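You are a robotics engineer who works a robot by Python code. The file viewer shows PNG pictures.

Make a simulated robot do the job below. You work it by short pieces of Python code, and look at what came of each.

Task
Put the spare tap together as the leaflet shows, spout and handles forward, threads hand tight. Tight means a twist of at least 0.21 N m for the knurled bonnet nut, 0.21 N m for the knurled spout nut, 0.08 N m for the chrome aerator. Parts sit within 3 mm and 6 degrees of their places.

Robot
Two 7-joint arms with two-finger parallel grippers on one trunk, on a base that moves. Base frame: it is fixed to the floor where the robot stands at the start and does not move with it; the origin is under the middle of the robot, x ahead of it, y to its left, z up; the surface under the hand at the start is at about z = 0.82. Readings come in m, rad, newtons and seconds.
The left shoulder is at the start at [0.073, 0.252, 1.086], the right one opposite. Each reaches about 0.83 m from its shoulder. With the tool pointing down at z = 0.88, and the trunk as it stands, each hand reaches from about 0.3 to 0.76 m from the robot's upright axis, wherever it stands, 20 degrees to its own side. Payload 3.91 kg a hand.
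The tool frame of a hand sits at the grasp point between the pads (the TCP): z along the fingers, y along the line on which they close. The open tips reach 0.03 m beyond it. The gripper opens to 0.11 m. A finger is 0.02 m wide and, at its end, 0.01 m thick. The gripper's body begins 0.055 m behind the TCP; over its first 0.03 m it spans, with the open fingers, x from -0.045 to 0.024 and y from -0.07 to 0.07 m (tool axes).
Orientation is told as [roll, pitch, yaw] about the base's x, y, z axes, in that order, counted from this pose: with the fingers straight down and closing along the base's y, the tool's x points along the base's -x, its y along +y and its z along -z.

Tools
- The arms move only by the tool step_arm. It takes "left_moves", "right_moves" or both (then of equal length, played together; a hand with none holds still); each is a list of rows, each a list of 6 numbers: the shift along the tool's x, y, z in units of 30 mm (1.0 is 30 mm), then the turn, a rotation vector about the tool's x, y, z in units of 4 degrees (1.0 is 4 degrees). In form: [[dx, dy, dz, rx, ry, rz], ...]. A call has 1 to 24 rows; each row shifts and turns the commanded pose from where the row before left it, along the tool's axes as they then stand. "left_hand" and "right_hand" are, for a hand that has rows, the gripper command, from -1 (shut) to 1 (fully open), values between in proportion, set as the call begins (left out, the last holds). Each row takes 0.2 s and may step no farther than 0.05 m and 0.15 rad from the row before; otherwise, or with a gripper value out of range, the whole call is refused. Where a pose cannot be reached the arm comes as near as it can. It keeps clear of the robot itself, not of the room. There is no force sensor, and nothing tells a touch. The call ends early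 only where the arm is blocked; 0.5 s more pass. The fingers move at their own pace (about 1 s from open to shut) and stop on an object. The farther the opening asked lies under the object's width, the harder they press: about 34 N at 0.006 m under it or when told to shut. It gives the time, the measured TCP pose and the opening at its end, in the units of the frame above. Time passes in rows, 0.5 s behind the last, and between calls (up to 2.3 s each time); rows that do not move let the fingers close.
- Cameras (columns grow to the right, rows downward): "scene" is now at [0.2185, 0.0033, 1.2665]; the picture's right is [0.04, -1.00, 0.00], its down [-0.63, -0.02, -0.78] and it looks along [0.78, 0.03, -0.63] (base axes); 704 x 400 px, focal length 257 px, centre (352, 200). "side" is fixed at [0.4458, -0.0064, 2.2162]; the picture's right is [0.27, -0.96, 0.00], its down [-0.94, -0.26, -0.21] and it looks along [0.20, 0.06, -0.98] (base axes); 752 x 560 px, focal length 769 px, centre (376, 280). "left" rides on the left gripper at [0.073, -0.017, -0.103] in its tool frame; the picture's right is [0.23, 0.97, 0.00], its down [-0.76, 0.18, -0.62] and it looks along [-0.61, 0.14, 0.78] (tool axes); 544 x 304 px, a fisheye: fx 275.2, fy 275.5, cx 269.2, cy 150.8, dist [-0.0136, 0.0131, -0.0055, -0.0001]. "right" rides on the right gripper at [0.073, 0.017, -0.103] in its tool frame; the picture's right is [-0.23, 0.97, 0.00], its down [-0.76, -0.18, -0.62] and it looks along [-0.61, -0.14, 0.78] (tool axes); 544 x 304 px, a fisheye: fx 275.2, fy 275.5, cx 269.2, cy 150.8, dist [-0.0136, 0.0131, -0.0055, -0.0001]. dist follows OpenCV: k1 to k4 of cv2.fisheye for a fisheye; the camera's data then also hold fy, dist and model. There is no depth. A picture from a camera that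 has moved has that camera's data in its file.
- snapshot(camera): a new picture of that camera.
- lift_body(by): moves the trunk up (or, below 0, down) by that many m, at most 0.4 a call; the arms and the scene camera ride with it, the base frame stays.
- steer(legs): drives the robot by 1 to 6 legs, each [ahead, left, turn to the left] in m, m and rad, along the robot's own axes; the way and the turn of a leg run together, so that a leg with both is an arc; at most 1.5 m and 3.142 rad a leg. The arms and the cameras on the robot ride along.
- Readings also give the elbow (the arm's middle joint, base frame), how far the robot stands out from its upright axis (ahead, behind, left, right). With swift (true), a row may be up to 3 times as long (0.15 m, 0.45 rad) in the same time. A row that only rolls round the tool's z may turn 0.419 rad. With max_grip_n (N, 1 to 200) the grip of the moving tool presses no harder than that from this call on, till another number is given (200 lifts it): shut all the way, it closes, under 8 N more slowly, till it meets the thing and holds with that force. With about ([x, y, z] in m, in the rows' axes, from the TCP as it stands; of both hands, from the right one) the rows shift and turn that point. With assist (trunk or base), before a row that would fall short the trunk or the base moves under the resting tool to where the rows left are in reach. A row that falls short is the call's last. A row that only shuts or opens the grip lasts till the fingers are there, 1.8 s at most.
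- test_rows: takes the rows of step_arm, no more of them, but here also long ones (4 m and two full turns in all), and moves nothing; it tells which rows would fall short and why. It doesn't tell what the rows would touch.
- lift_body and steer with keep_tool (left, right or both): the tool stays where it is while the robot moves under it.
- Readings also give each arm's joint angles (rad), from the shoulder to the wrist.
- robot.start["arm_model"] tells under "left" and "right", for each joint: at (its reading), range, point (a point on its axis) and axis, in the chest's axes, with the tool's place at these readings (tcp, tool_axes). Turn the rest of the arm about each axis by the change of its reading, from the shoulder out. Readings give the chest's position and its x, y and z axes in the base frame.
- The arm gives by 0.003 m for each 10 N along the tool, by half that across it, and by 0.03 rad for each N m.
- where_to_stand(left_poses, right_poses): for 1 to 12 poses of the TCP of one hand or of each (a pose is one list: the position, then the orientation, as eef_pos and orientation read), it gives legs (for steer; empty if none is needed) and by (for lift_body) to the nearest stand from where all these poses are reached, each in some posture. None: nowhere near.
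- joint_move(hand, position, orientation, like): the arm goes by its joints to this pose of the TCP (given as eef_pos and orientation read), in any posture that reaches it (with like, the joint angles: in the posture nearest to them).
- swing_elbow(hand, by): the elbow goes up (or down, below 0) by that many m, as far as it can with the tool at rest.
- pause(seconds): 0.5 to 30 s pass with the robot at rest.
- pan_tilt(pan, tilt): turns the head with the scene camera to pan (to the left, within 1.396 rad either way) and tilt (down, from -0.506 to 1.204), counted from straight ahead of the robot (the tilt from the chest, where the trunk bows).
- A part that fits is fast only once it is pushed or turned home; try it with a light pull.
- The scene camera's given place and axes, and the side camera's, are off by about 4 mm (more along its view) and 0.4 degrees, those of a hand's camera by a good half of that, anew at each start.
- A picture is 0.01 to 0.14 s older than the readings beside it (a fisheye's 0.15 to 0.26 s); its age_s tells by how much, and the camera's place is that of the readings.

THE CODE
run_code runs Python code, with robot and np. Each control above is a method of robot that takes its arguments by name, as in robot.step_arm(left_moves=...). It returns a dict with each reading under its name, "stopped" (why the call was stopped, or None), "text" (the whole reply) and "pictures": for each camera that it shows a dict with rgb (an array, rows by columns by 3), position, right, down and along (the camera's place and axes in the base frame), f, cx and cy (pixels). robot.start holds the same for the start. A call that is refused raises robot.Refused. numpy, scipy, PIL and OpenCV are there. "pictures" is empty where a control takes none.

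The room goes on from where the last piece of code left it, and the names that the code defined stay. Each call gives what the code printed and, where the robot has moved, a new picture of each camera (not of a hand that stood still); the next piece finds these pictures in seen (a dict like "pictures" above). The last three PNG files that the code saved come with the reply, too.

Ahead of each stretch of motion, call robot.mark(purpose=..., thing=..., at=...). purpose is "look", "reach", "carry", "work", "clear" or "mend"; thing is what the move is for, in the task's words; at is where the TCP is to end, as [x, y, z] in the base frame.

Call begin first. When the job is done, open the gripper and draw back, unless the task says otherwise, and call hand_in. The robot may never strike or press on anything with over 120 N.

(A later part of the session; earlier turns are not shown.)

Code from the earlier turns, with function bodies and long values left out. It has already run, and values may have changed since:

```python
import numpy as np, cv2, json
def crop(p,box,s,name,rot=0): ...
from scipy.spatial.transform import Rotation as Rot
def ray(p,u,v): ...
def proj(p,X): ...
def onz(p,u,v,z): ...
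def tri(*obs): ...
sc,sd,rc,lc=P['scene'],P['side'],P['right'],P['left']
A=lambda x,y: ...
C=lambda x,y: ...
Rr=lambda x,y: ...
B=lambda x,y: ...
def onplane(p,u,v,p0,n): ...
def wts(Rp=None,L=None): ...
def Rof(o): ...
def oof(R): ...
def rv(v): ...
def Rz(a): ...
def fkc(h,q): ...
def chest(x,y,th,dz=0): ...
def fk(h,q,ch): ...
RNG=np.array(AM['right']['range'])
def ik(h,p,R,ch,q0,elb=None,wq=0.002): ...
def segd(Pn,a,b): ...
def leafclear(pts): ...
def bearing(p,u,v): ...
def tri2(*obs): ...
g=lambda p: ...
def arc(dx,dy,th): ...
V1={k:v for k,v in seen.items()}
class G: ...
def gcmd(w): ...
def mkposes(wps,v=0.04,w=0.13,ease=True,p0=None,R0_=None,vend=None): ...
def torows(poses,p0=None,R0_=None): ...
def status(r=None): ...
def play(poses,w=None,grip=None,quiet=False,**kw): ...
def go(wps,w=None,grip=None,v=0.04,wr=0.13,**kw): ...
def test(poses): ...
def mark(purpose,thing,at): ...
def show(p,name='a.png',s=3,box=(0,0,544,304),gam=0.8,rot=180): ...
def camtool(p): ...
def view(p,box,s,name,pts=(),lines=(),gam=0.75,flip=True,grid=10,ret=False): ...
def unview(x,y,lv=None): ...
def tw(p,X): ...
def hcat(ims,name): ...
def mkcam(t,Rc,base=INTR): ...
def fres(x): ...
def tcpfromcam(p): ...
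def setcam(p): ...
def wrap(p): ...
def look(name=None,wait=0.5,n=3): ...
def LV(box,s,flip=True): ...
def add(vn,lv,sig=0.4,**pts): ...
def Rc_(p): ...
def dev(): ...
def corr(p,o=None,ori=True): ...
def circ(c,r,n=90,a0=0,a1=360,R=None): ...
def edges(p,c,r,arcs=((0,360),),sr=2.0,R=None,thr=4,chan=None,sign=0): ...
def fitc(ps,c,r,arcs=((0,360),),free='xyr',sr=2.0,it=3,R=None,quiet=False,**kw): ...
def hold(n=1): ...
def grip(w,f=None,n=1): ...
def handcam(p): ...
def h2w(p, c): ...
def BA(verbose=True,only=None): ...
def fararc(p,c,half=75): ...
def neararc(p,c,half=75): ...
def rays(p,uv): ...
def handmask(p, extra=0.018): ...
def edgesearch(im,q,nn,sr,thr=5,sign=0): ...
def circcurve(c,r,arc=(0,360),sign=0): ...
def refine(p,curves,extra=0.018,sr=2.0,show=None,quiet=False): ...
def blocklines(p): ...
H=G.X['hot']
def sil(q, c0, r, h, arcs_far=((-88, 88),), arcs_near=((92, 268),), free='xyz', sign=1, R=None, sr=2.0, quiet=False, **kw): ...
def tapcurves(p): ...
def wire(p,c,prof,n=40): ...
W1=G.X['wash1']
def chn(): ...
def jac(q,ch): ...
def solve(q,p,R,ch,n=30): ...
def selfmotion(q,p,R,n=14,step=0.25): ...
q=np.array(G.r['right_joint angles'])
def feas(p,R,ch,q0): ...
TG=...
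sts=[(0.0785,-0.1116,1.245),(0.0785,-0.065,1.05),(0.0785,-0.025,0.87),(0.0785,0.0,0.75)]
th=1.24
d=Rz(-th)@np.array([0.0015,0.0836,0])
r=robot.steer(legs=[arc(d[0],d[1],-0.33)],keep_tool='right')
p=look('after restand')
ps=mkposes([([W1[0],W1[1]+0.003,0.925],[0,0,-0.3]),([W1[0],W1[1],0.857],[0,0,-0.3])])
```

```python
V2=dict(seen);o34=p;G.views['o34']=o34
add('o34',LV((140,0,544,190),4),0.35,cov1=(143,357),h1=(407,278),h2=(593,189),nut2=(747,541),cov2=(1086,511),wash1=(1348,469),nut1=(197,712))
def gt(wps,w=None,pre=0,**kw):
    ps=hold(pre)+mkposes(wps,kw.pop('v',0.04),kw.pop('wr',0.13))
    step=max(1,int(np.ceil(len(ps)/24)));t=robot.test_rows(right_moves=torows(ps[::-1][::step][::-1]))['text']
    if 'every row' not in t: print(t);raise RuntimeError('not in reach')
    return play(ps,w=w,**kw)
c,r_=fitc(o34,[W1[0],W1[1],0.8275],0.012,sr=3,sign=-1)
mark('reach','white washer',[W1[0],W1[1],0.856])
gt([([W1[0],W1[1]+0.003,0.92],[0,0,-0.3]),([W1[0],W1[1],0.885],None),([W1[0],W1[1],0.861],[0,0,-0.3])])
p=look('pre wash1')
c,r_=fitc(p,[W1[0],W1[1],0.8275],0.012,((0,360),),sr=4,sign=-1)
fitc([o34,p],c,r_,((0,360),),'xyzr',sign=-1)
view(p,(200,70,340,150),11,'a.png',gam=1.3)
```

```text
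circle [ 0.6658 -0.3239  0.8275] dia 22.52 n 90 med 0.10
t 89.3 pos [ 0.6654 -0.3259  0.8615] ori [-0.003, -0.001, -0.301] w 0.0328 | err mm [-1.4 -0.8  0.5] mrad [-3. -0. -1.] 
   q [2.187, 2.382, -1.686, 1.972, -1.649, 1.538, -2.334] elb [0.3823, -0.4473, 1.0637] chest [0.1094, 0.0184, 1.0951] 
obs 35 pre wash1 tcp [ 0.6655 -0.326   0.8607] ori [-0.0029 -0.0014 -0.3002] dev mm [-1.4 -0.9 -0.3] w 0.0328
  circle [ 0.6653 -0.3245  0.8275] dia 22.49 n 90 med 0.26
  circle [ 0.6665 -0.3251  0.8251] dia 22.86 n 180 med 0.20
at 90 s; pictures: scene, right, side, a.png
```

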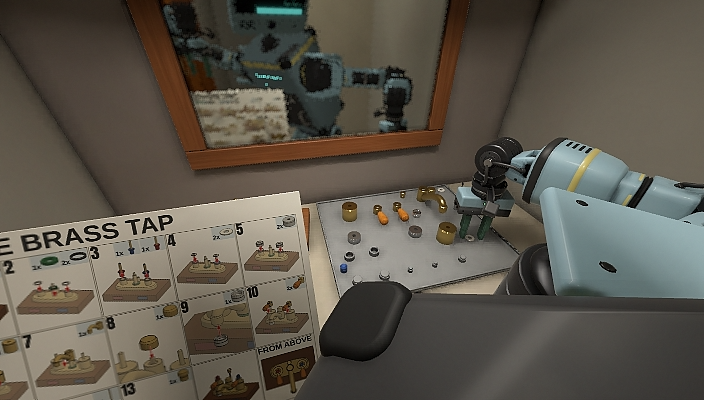

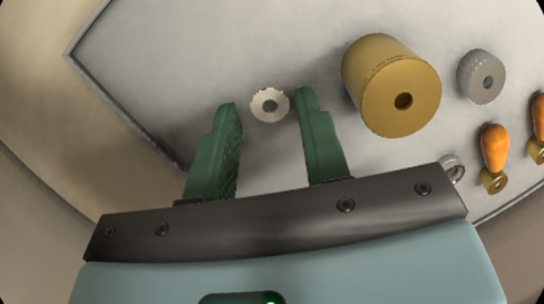

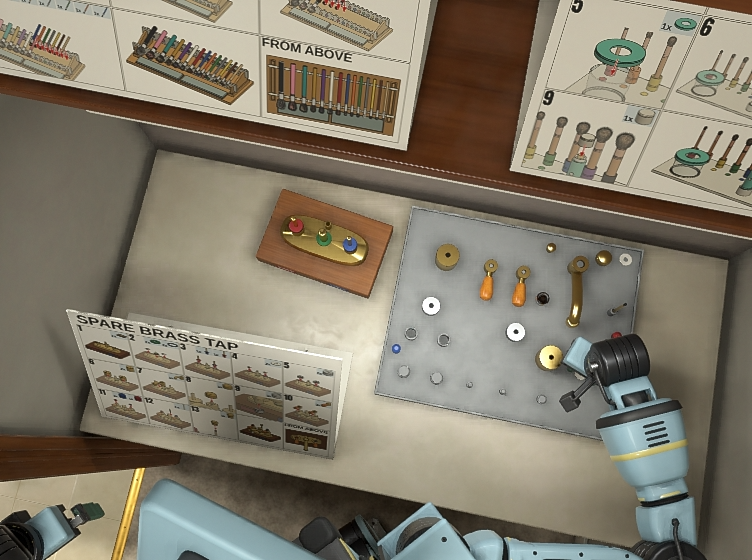

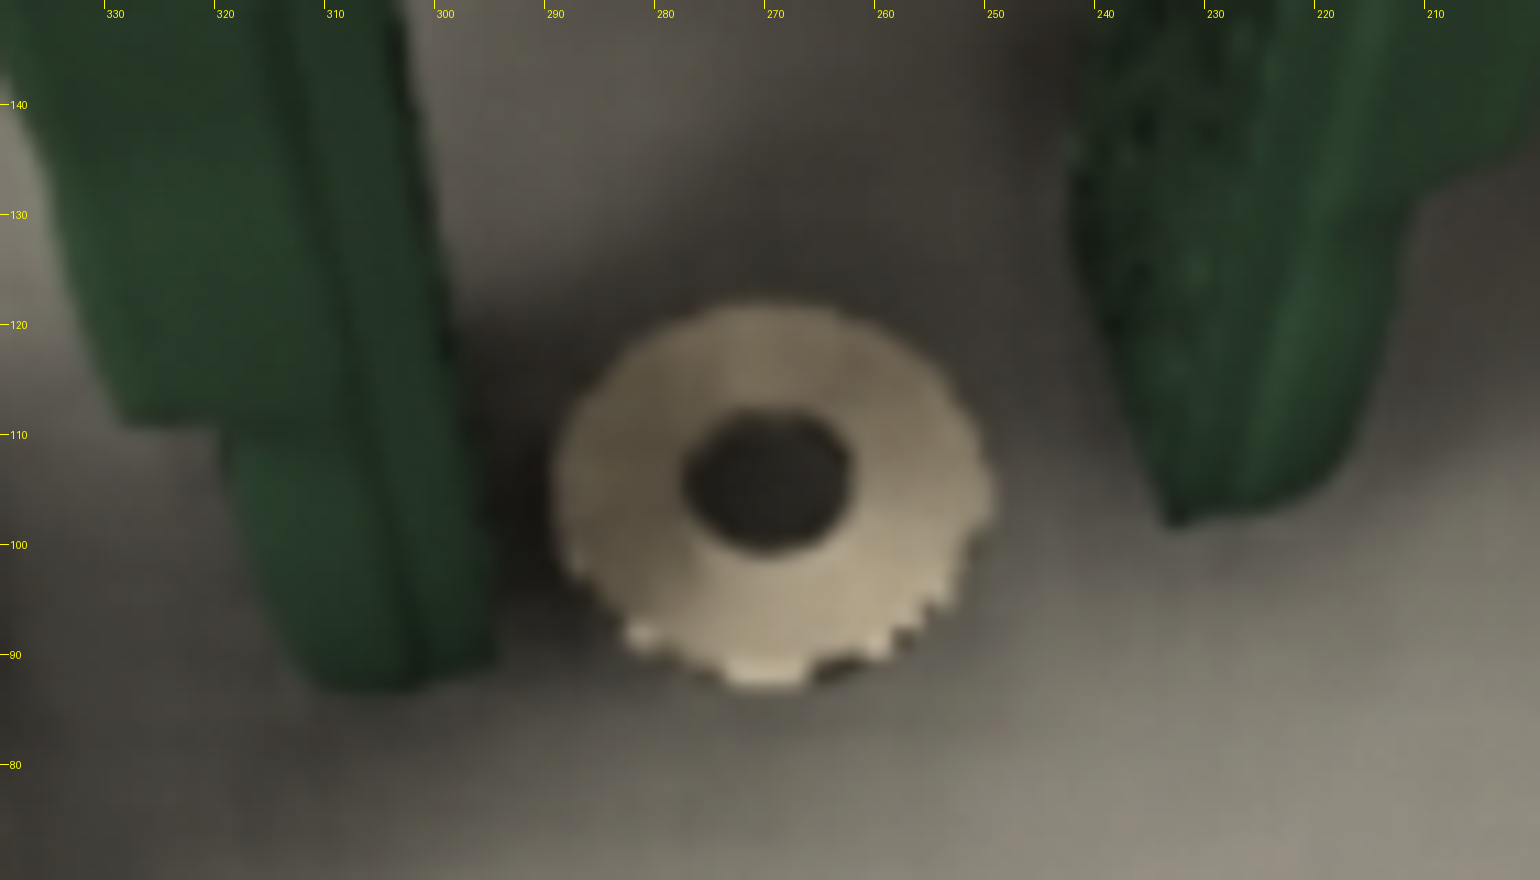

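```python
go([(G.p+[0.0006,0.0011,-0.0068],None)],v=0.004)
grip(0,10)
pg=look('wash1 gripped',wait=0)
hc=handcam(pg);c,r_=fitc(hc,[0,0,-0.0287],0.0042,sr=4,sign=1);c,r_=fitc(hc,[0,0,-0.0287],0.0113,((-70,70),),sr=4,sign=-1)
view(pg,(200,70,340,150),11,'a.png',gam=1.0)
```

```text
t 90.7 pos [ 0.6678 -0.3247  0.858 ] ori [-0.002, -0.001, -0.299] w 0.0326 | err mm [ 0.4 -0.7  3.8] mrad [-2. -0.  1.] 
   q [2.187, 2.375, -1.698, 1.967, -1.655, 1.525, -2.332] elb [0.3858, -0.4491, 1.0651] chest [0.109, 0.0185, 1.0951] 
t 92.1 pos [ 0.6676 -0.3244  0.858 ] ori [-0.002, -0.001, -0.299] w 0.0211 | err mm [ 0.2 -0.4  3.8] mrad [-2. -0.  1.] 
   q [2.187, 2.375, -1.698, 1.967, -1.653, 1.525, -2.332] elb [0.3858, -0.4491, 1.0651] chest [0.1091, 0.0185, 1.0951] 
obs 36 wash1 gripped tcp [ 0.6672 -0.3249  0.8559] ori [-0.001  -0.0006 -0.2982] dev mm [-0.2 -0.9  1.7] w 0.0211
  circle [ 0.0029 -0.     -0.0287] dia 8.77 n 90 med 0.10
  circle [ 0.0027 -0.0002 -0.0287] dia 22.63 n 32 med 0.10
at 92 s; pictures: scene, right, side, a.png
```

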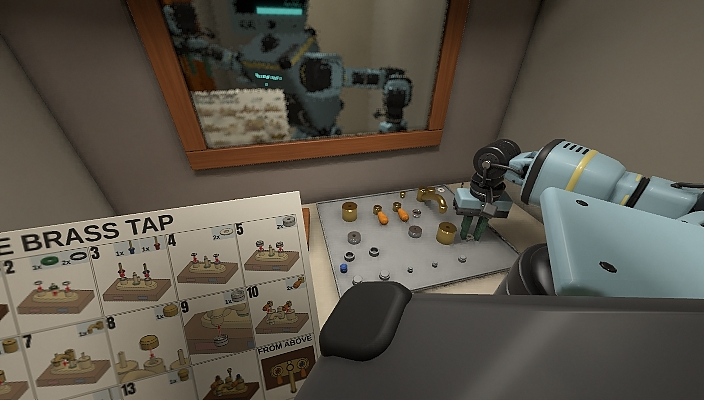

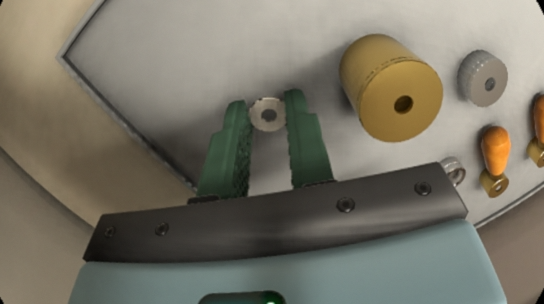

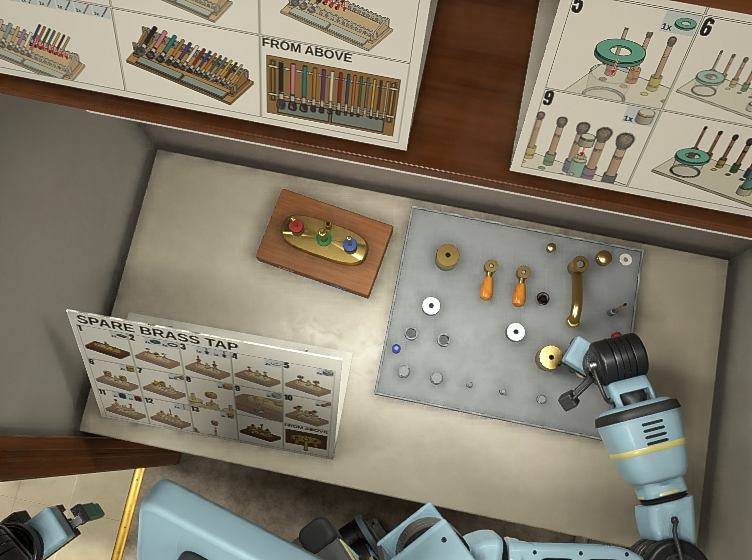

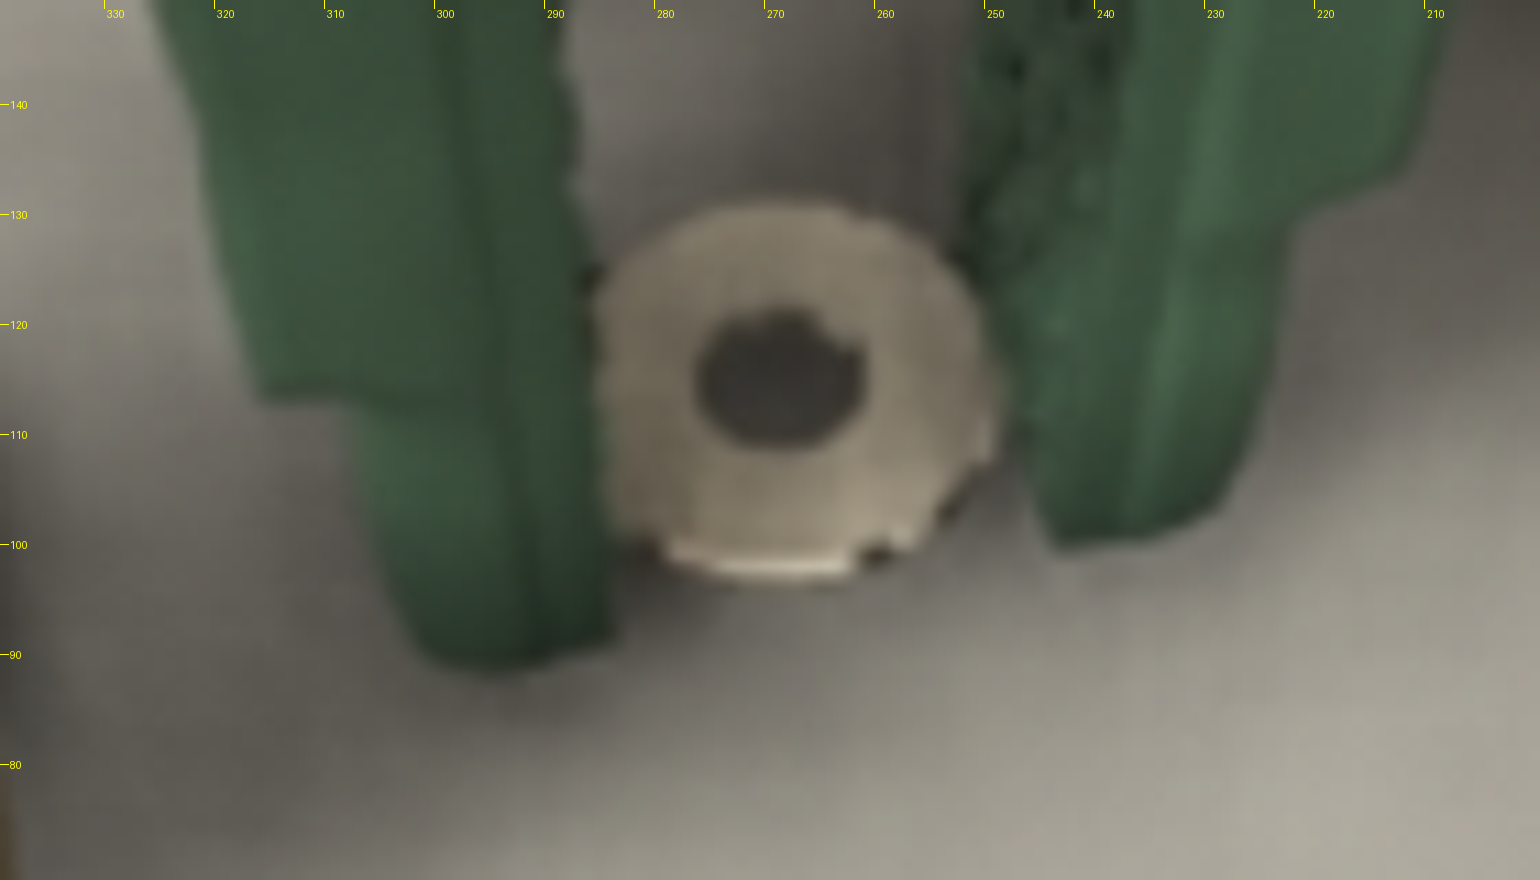

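```python
mark('carry','white washer',[H[0],H[1],0.93])
go([(G.p+[0,0,0.006],None),(G.p+[0,0.002,0.05],None)],v=0.015)
p=look('wash1 lifted')
hc=handcam(p);cw,r_=fitc(hc,[0.0028,0,-0.0287],0.0042,sr=4,sign=1);c,r_=fitc(hc,[0.0028,0,-0.0287],0.0113,((-70,70),(130,230)),sr=4,sign=-1)
view(p,(200,70,340,150),11,'a.png',gam=1.0)
```

```text
t 93.4 pos [ 0.6682 -0.3227  0.9049] ori [-0.002, -0.001, -0.299] w 0.0211 | err mm [ 0.8 -0.7  0.7] mrad [-2. -0.  1.] 
   q [2.149, 2.37, -1.541, 1.977, -1.576, 1.632, -2.32] elb [0.3888, -0.4525, 1.0781] chest [0.1095, 0.0185, 1.0947] 
obs 37 wash1 lifted tcp [ 0.6693 -0.3225  0.9044] ori [-0.     -0.0008 -0.2975] dev mm [ 1.9 -0.5  0.2] w 0.0211
  circle [ 0.003   0.0002 -0.0287] dia 9.68 n 24 med 0.07
  circle [ 0.0029  0.0006 -0.0287] dia 23.80 n 25 med 0.17
at 94 s; pictures: scene, right, side, a.png
```

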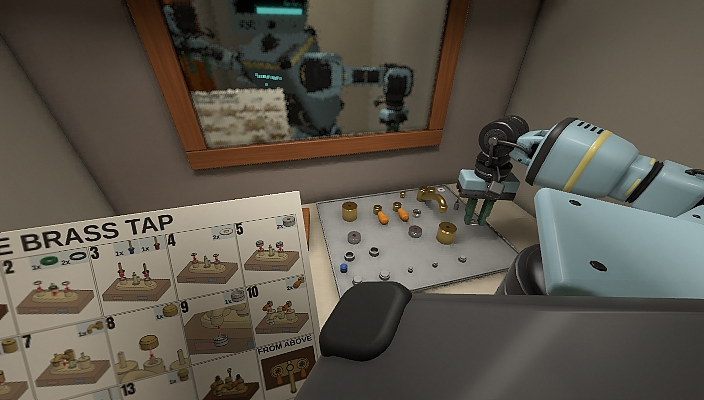

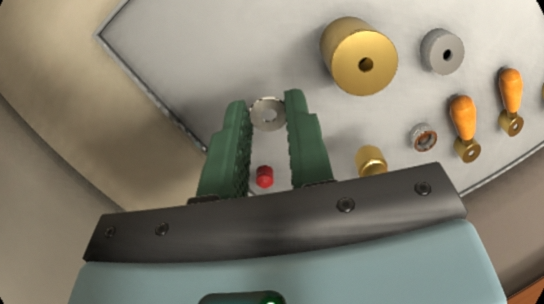

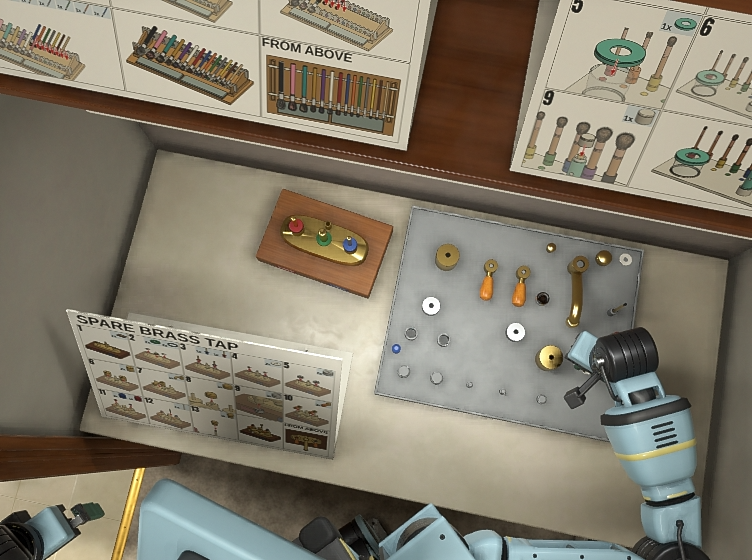

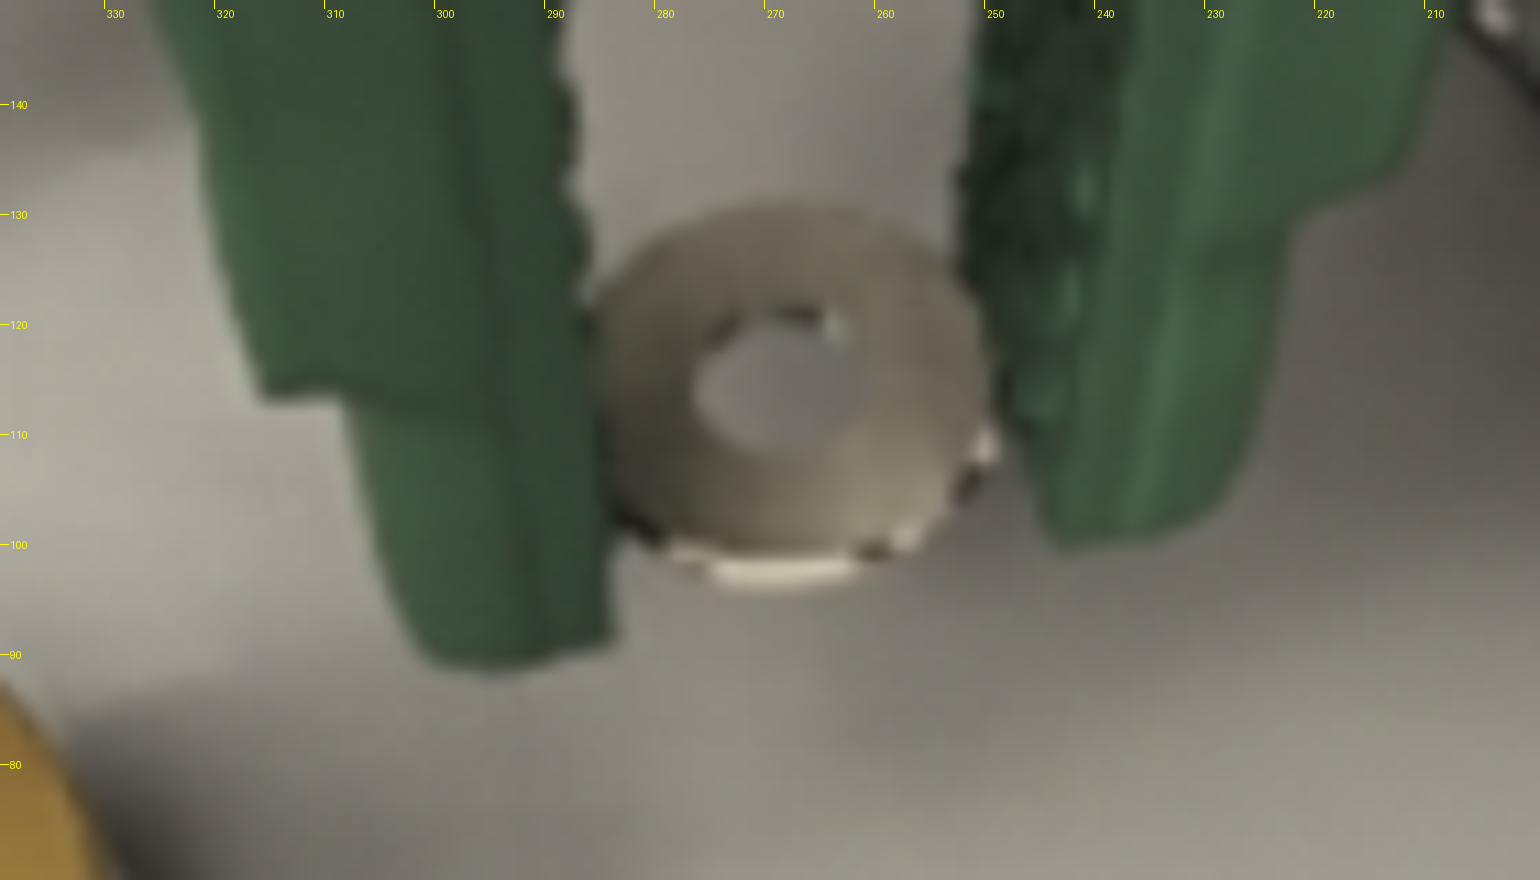

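```python
cw=np.array([0.0028,0,-0.0293])
gt([([0.675,-0.29,0.95],[0,0,-0.27]),([0.71,-0.05,0.985],[0,0,-0.1]),([0.765,0.2,0.995],[0,0,0]),([H[0]-0.003,H[1]+0.0008,0.985],None),([H[0]-0.003,H[1]+0.0008,0.9725],[0,0,0])])
EXW=np.vstack([circ([0.003,0,-0.029],0.013,20),circ([0,0,-0.065],0.002,20)])
p=look('wash1 over hot');refine(p,tapcurves(p),extra=EXW)
hc=handcam(p);c,r_=fitc(hc,[0.0028,0,-0.0287],0.0113,((-70,70),(130,230)),sr=3);c,r_=fitc(hc,c,0.0113,((-70,70),(130,230)),free='xyz')
print(h2w(p,cw),H)
view(p,(225,50,315,140),12,'a.png',gam=0.8,lines=wire(p,H,[(0.897,0.0125),(0.8697,0.0125),(0.9375,0.003)]))
```

```text
t 97.7 pos [0.7745 0.2362 0.9745] ori [-0.002, 0.003, -0.002] w 0.0211 | err mm [-0.2 -0.4  2. ] mrad [-2.  3. -2.] 
   q [2.108, 0.73, -1.306, 1.037, -1.703, 1.805, -1.934] elb [0.6434, -0.031, 1.099] chest [0.1083, 0.0166, 1.099] 
obs 38 wash1 over hot tcp [0.7739 0.2363 0.9722] ori [ 0.0013  0.0023 -0.0009] dev mm [-0.8 -0.4 -0.3] w 0.0211
  refine [ 0.6 -0.2 -0.   0.4  0.2  0.6] n 121 med 0.13 bias [(0, 33, 0.0), (1, 13, 0.13), (2, 37, 0.03), (3, 12, -0.2), (4, 13, -0.21), (5, 13, -0.08)]
  circle [ 0.0022 -0.0001 -0.0287] dia 23.12 n 54 med 0.19
  circle [ 0.0005  0.0003 -0.0257] dia 22.60 n 54 med 0.19
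[0.7773 0.2361 0.9429] [0.7777 0.2358 0.8928]
at 98 s; pictures: scene, right, side, a.png
```

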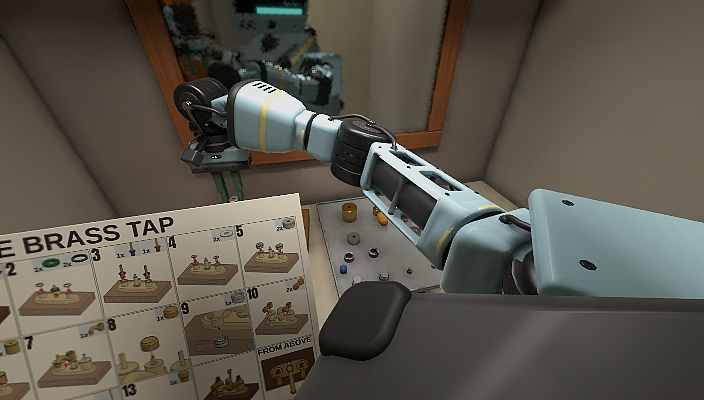

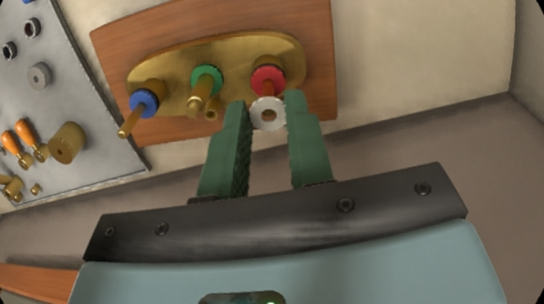

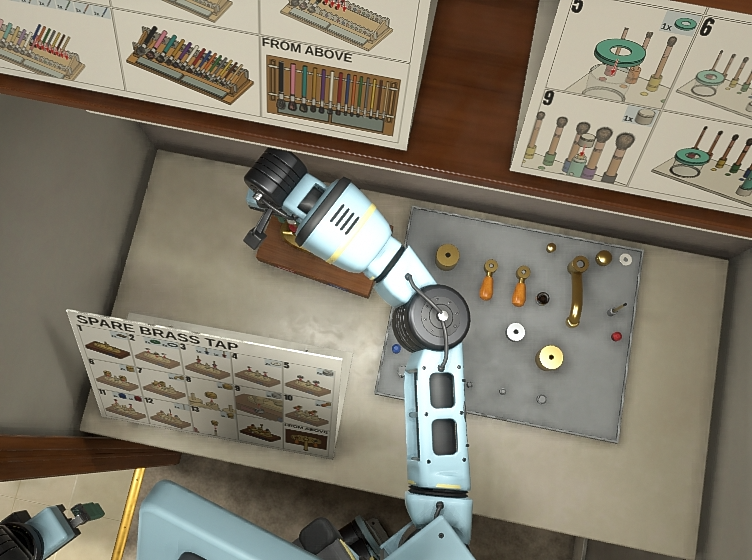

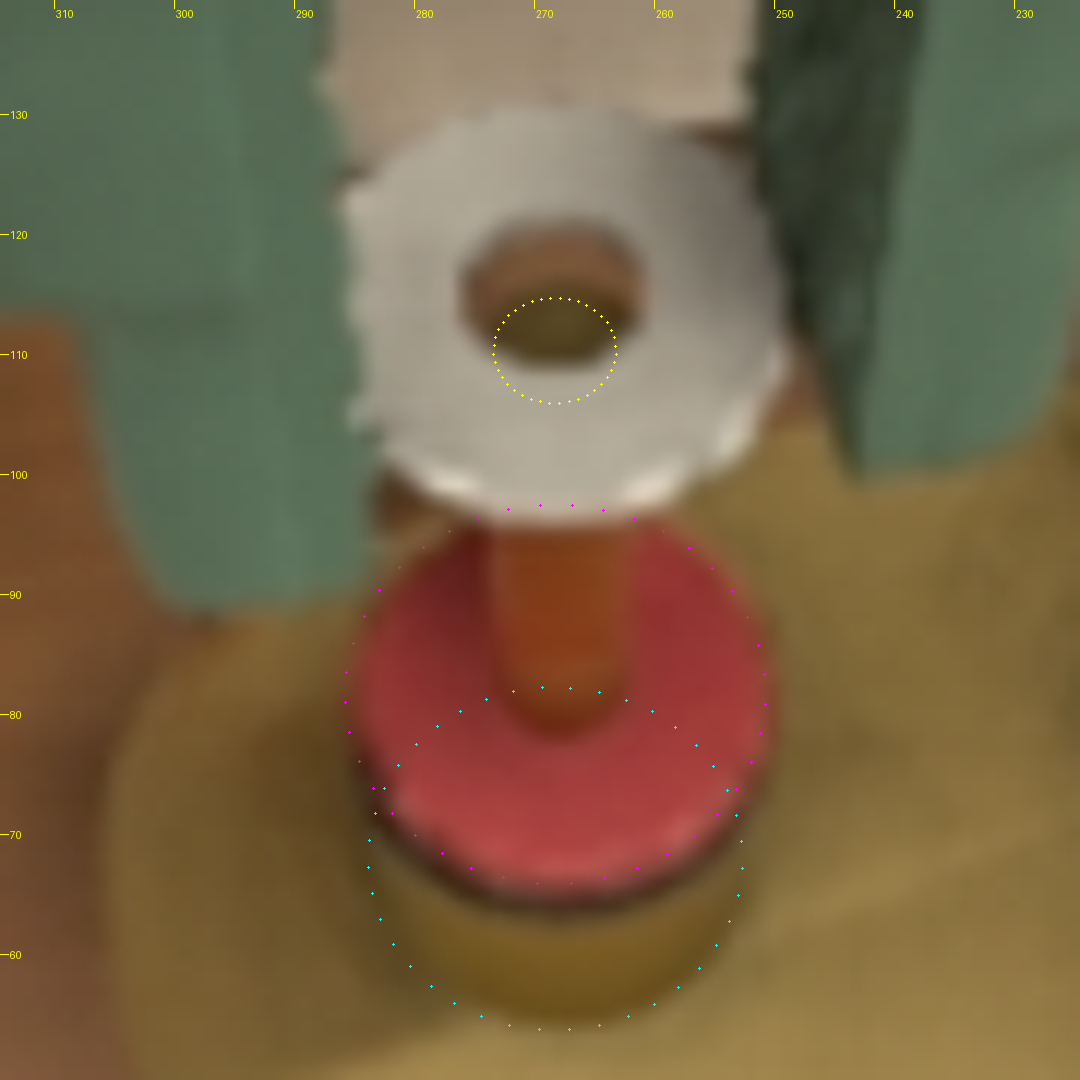

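```python
go([(G.p+[0.0007,-0.0003,-0.003],None),(G.p+[0.0007,-0.0003,-0.010],None)],v=0.003)
p=look('wash1 threaded');refine(p,tapcurves(p),extra=EXW);print(h2w(p,cw))
view(p,(225,50,315,140),11,'a.png',gam=0.8,lines=wire(p,H,[(0.897,0.0125),(0.8697,0.0125),(0.9375,0.003)]))
```

```text
t 99.4 pos [0.7766 0.2349 0.9637] ori [0.0, 0.003, -0.001] w 0.0211 | err mm [ 1.2 -1.4  1.2] mrad [ 0.  3. -1.] 
   q [2.091, 0.738, -1.307, 1.047, -1.707, 1.787, -1.934] elb [0.6411, -0.0366, 1.0918] chest [0.1082, 0.0167, 1.099] 
obs 39 wash1 threaded tcp [0.7759 0.2346 0.963 ] ori [ 0.0002  0.002  -0.0021] dev mm [ 0.4 -1.8  0.5] w 0.0211
  refine [ 0.3 -0.1 -0.3  1.5  0.5  0.4] n 123 med 0.16 bias [(0, 33, -0.03), (1, 13, 0.12), (2, 36, 0.1), (3, 12, -0.18), (4, 12, -0.4), (5, 17, -0.11)]
[0.7789 0.2346 0.9334]
at 100 s; pictures: scene, right, side, a.png
```

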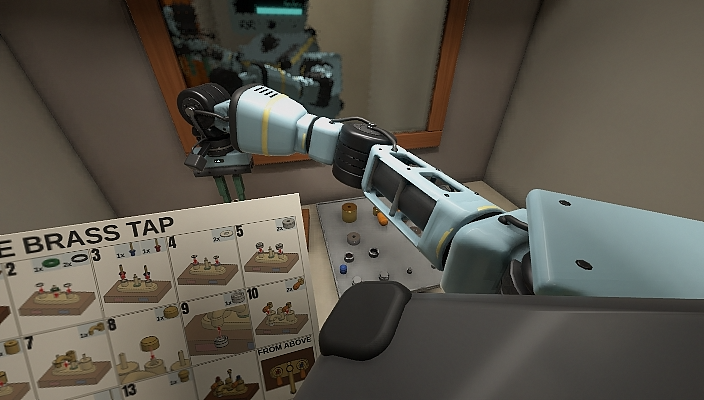

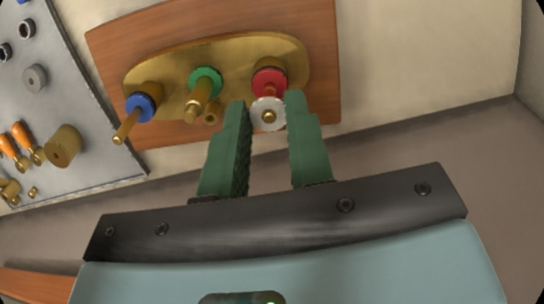

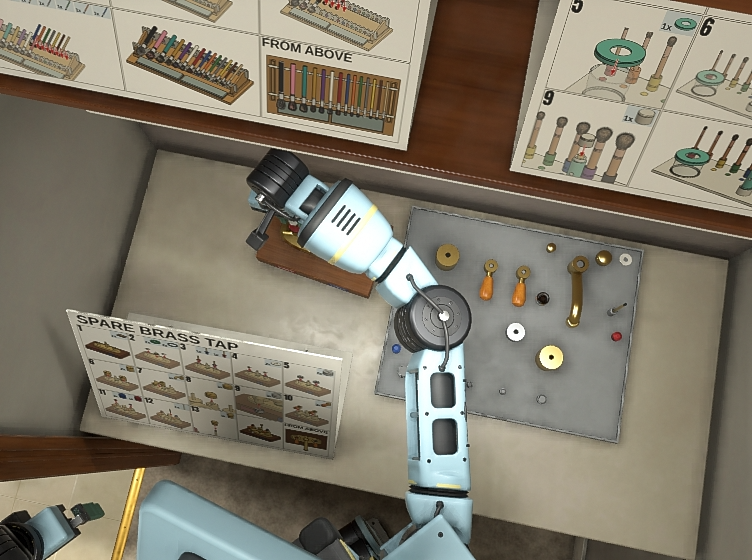

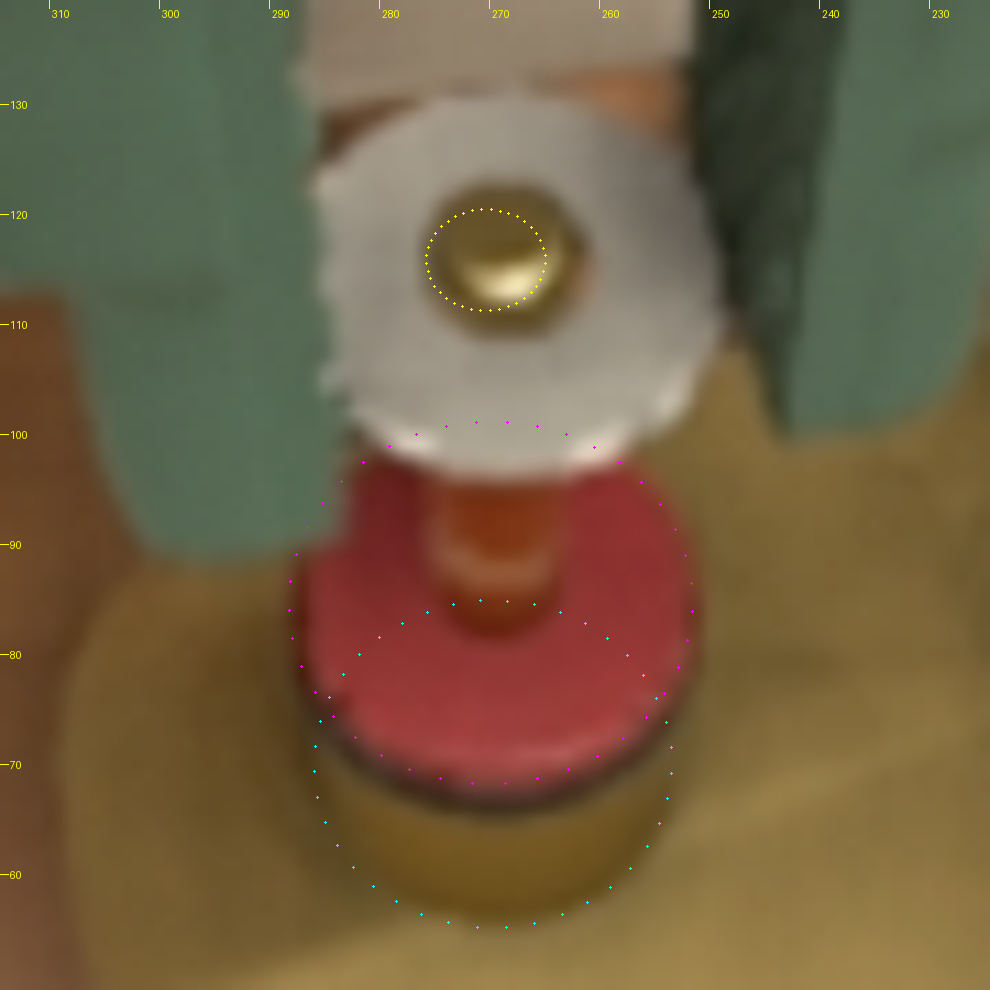

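```python
go([(G.p+[-0.001,0.001,-0.005],None),(G.p+[-0.001,0.001,-0.0345],None)],v=0.01)
mark('clear','white washer',G.p)
grip(0.032)
p=look('wash1 placed');refine(p,tapcurves(p),extra=EXW);print(p['tr'])
fitc(p,[H[0],H[1],0.8983],0.0113,((30,330),),free='xyr',sr=3)
view(p,(225,65,315,155),11,'a.png',gam=0.8,lines=wire(p,H,[(0.8983,0.0113),(0.8697,0.0125),(0.9375,0.003)]))
```

```text
t 101.5 pos [0.7745 0.2361 0.9301] ori [0.0, 0.003, -0.002] w 0.0211 | err mm [ 0.1 -1.2  2.1] mrad [ 0.  3. -2.] 
   q [2.032, 0.749, -1.312, 1.068, -1.716, 1.726, -1.925] elb [0.6415, -0.0377, 1.0783] chest [0.1081, 0.0168, 1.099] 
t 102.0 pos [0.7745 0.2361 0.93  ] ori [0.0, 0.003, -0.002] w 0.032 | err mm [ 0.1 -1.2  2. ] mrad [ 0.  3. -2.] 
   q [2.032, 0.749, -1.314, 1.068, -1.716, 1.726, -1.923] elb [0.6415, -0.0377, 1.0783] chest [0.1082, 0.0168, 1.099] 
obs 40 wash1 placed tcp [0.7762 0.237  0.9288] ori [ 0.0004  0.0028 -0.0027] dev mm [ 1.7 -0.3  0.8] w 0.032
  refine [-0.4 -1.3 -0.7  0.   1.2  1. ] n 117 med 0.19 bias [(0, 28, 0.14), (1, 19, 0.09), (2, 36, 0.07), (3, 14, 0.04), (4, 12, -0.47), (5, 8, -0.28)]
[0.7758 0.2357 0.928 ]
  circle [0.7782 0.2356 0.8983] dia 23.11 n 74 med 0.13
at 103 s; pictures: scene, right, side, a.png
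```

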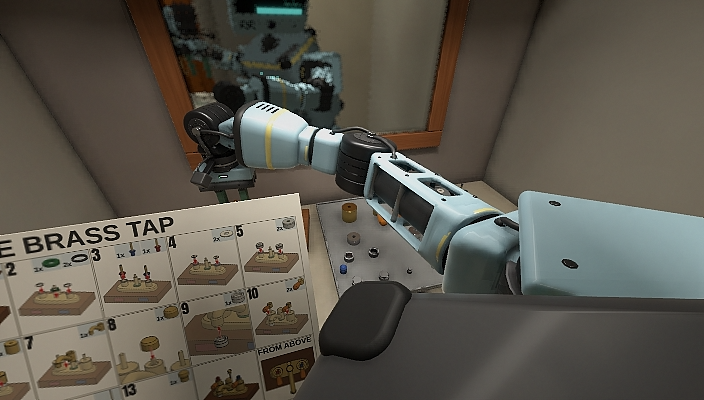

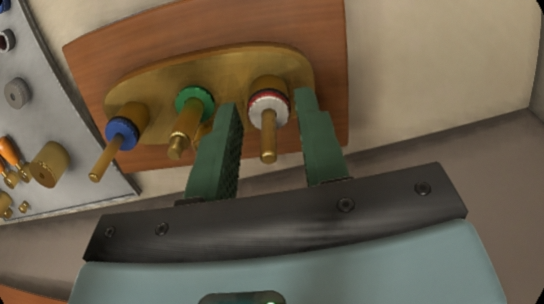

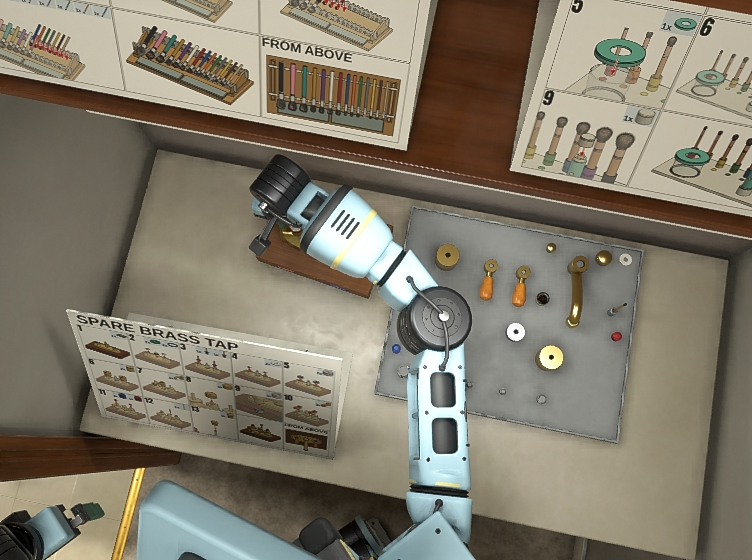

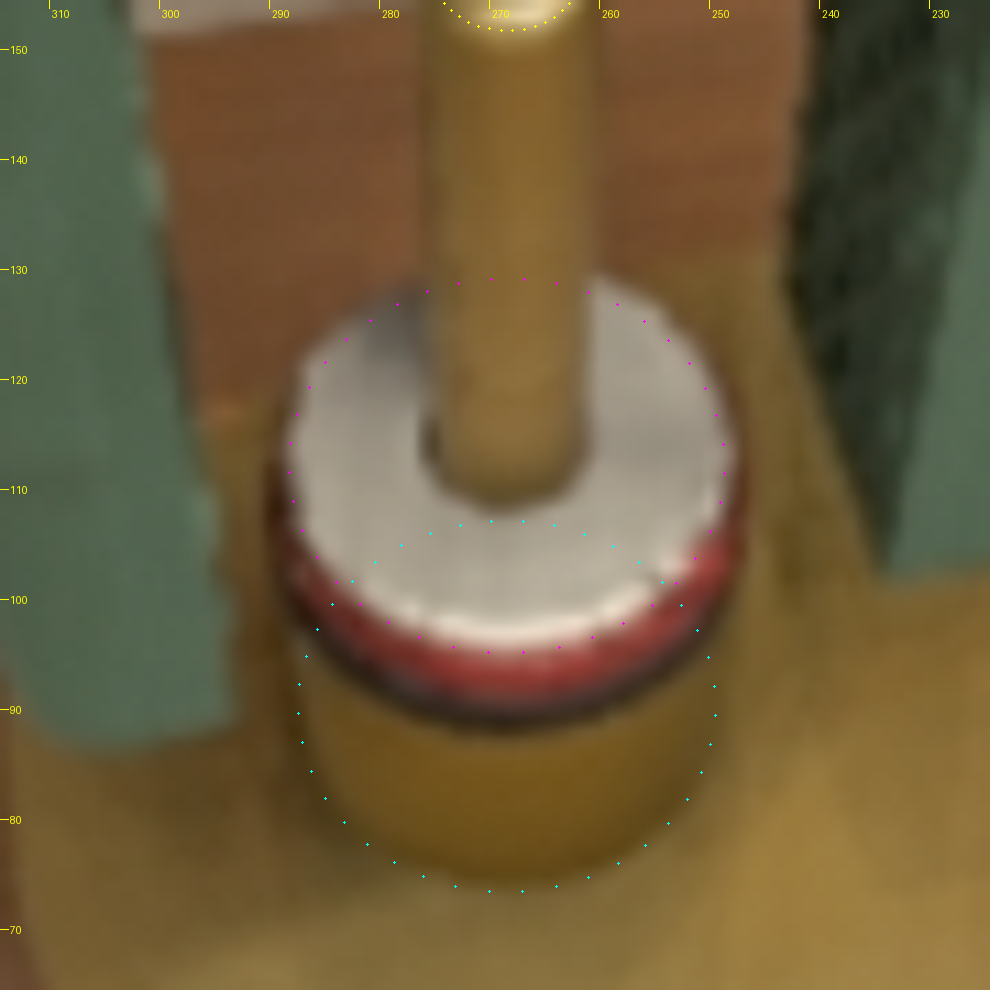

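```python
s2=V2['scene'];s1=V1['scene']
a=view(s2,(410,115,470,175),10,'',flip=False,ret=True,gam=0.6);b=view(s2,(165,130,225,190),10,'',flip=False,ret=True,gam=0.6);c_=view(sc,(455,95,515,155),10,'',flip=False,ret=True,gam=0.6);hcat([b,a,c_],'a.png')
o31=G.obs[31]
a=view(o31,(0,250,90,304),10,'',ret=True,gam=0.6);b=view(o31,(464,195,544,304),8,'',ret=True,gam=0.6);hcat([b,a],'b.png')
view(s1,(70,0,300,250),5,'c.png',flip=False,gam=0.55)
```

```text
at 103 s; pictures: a.png, b.png, c.png
```

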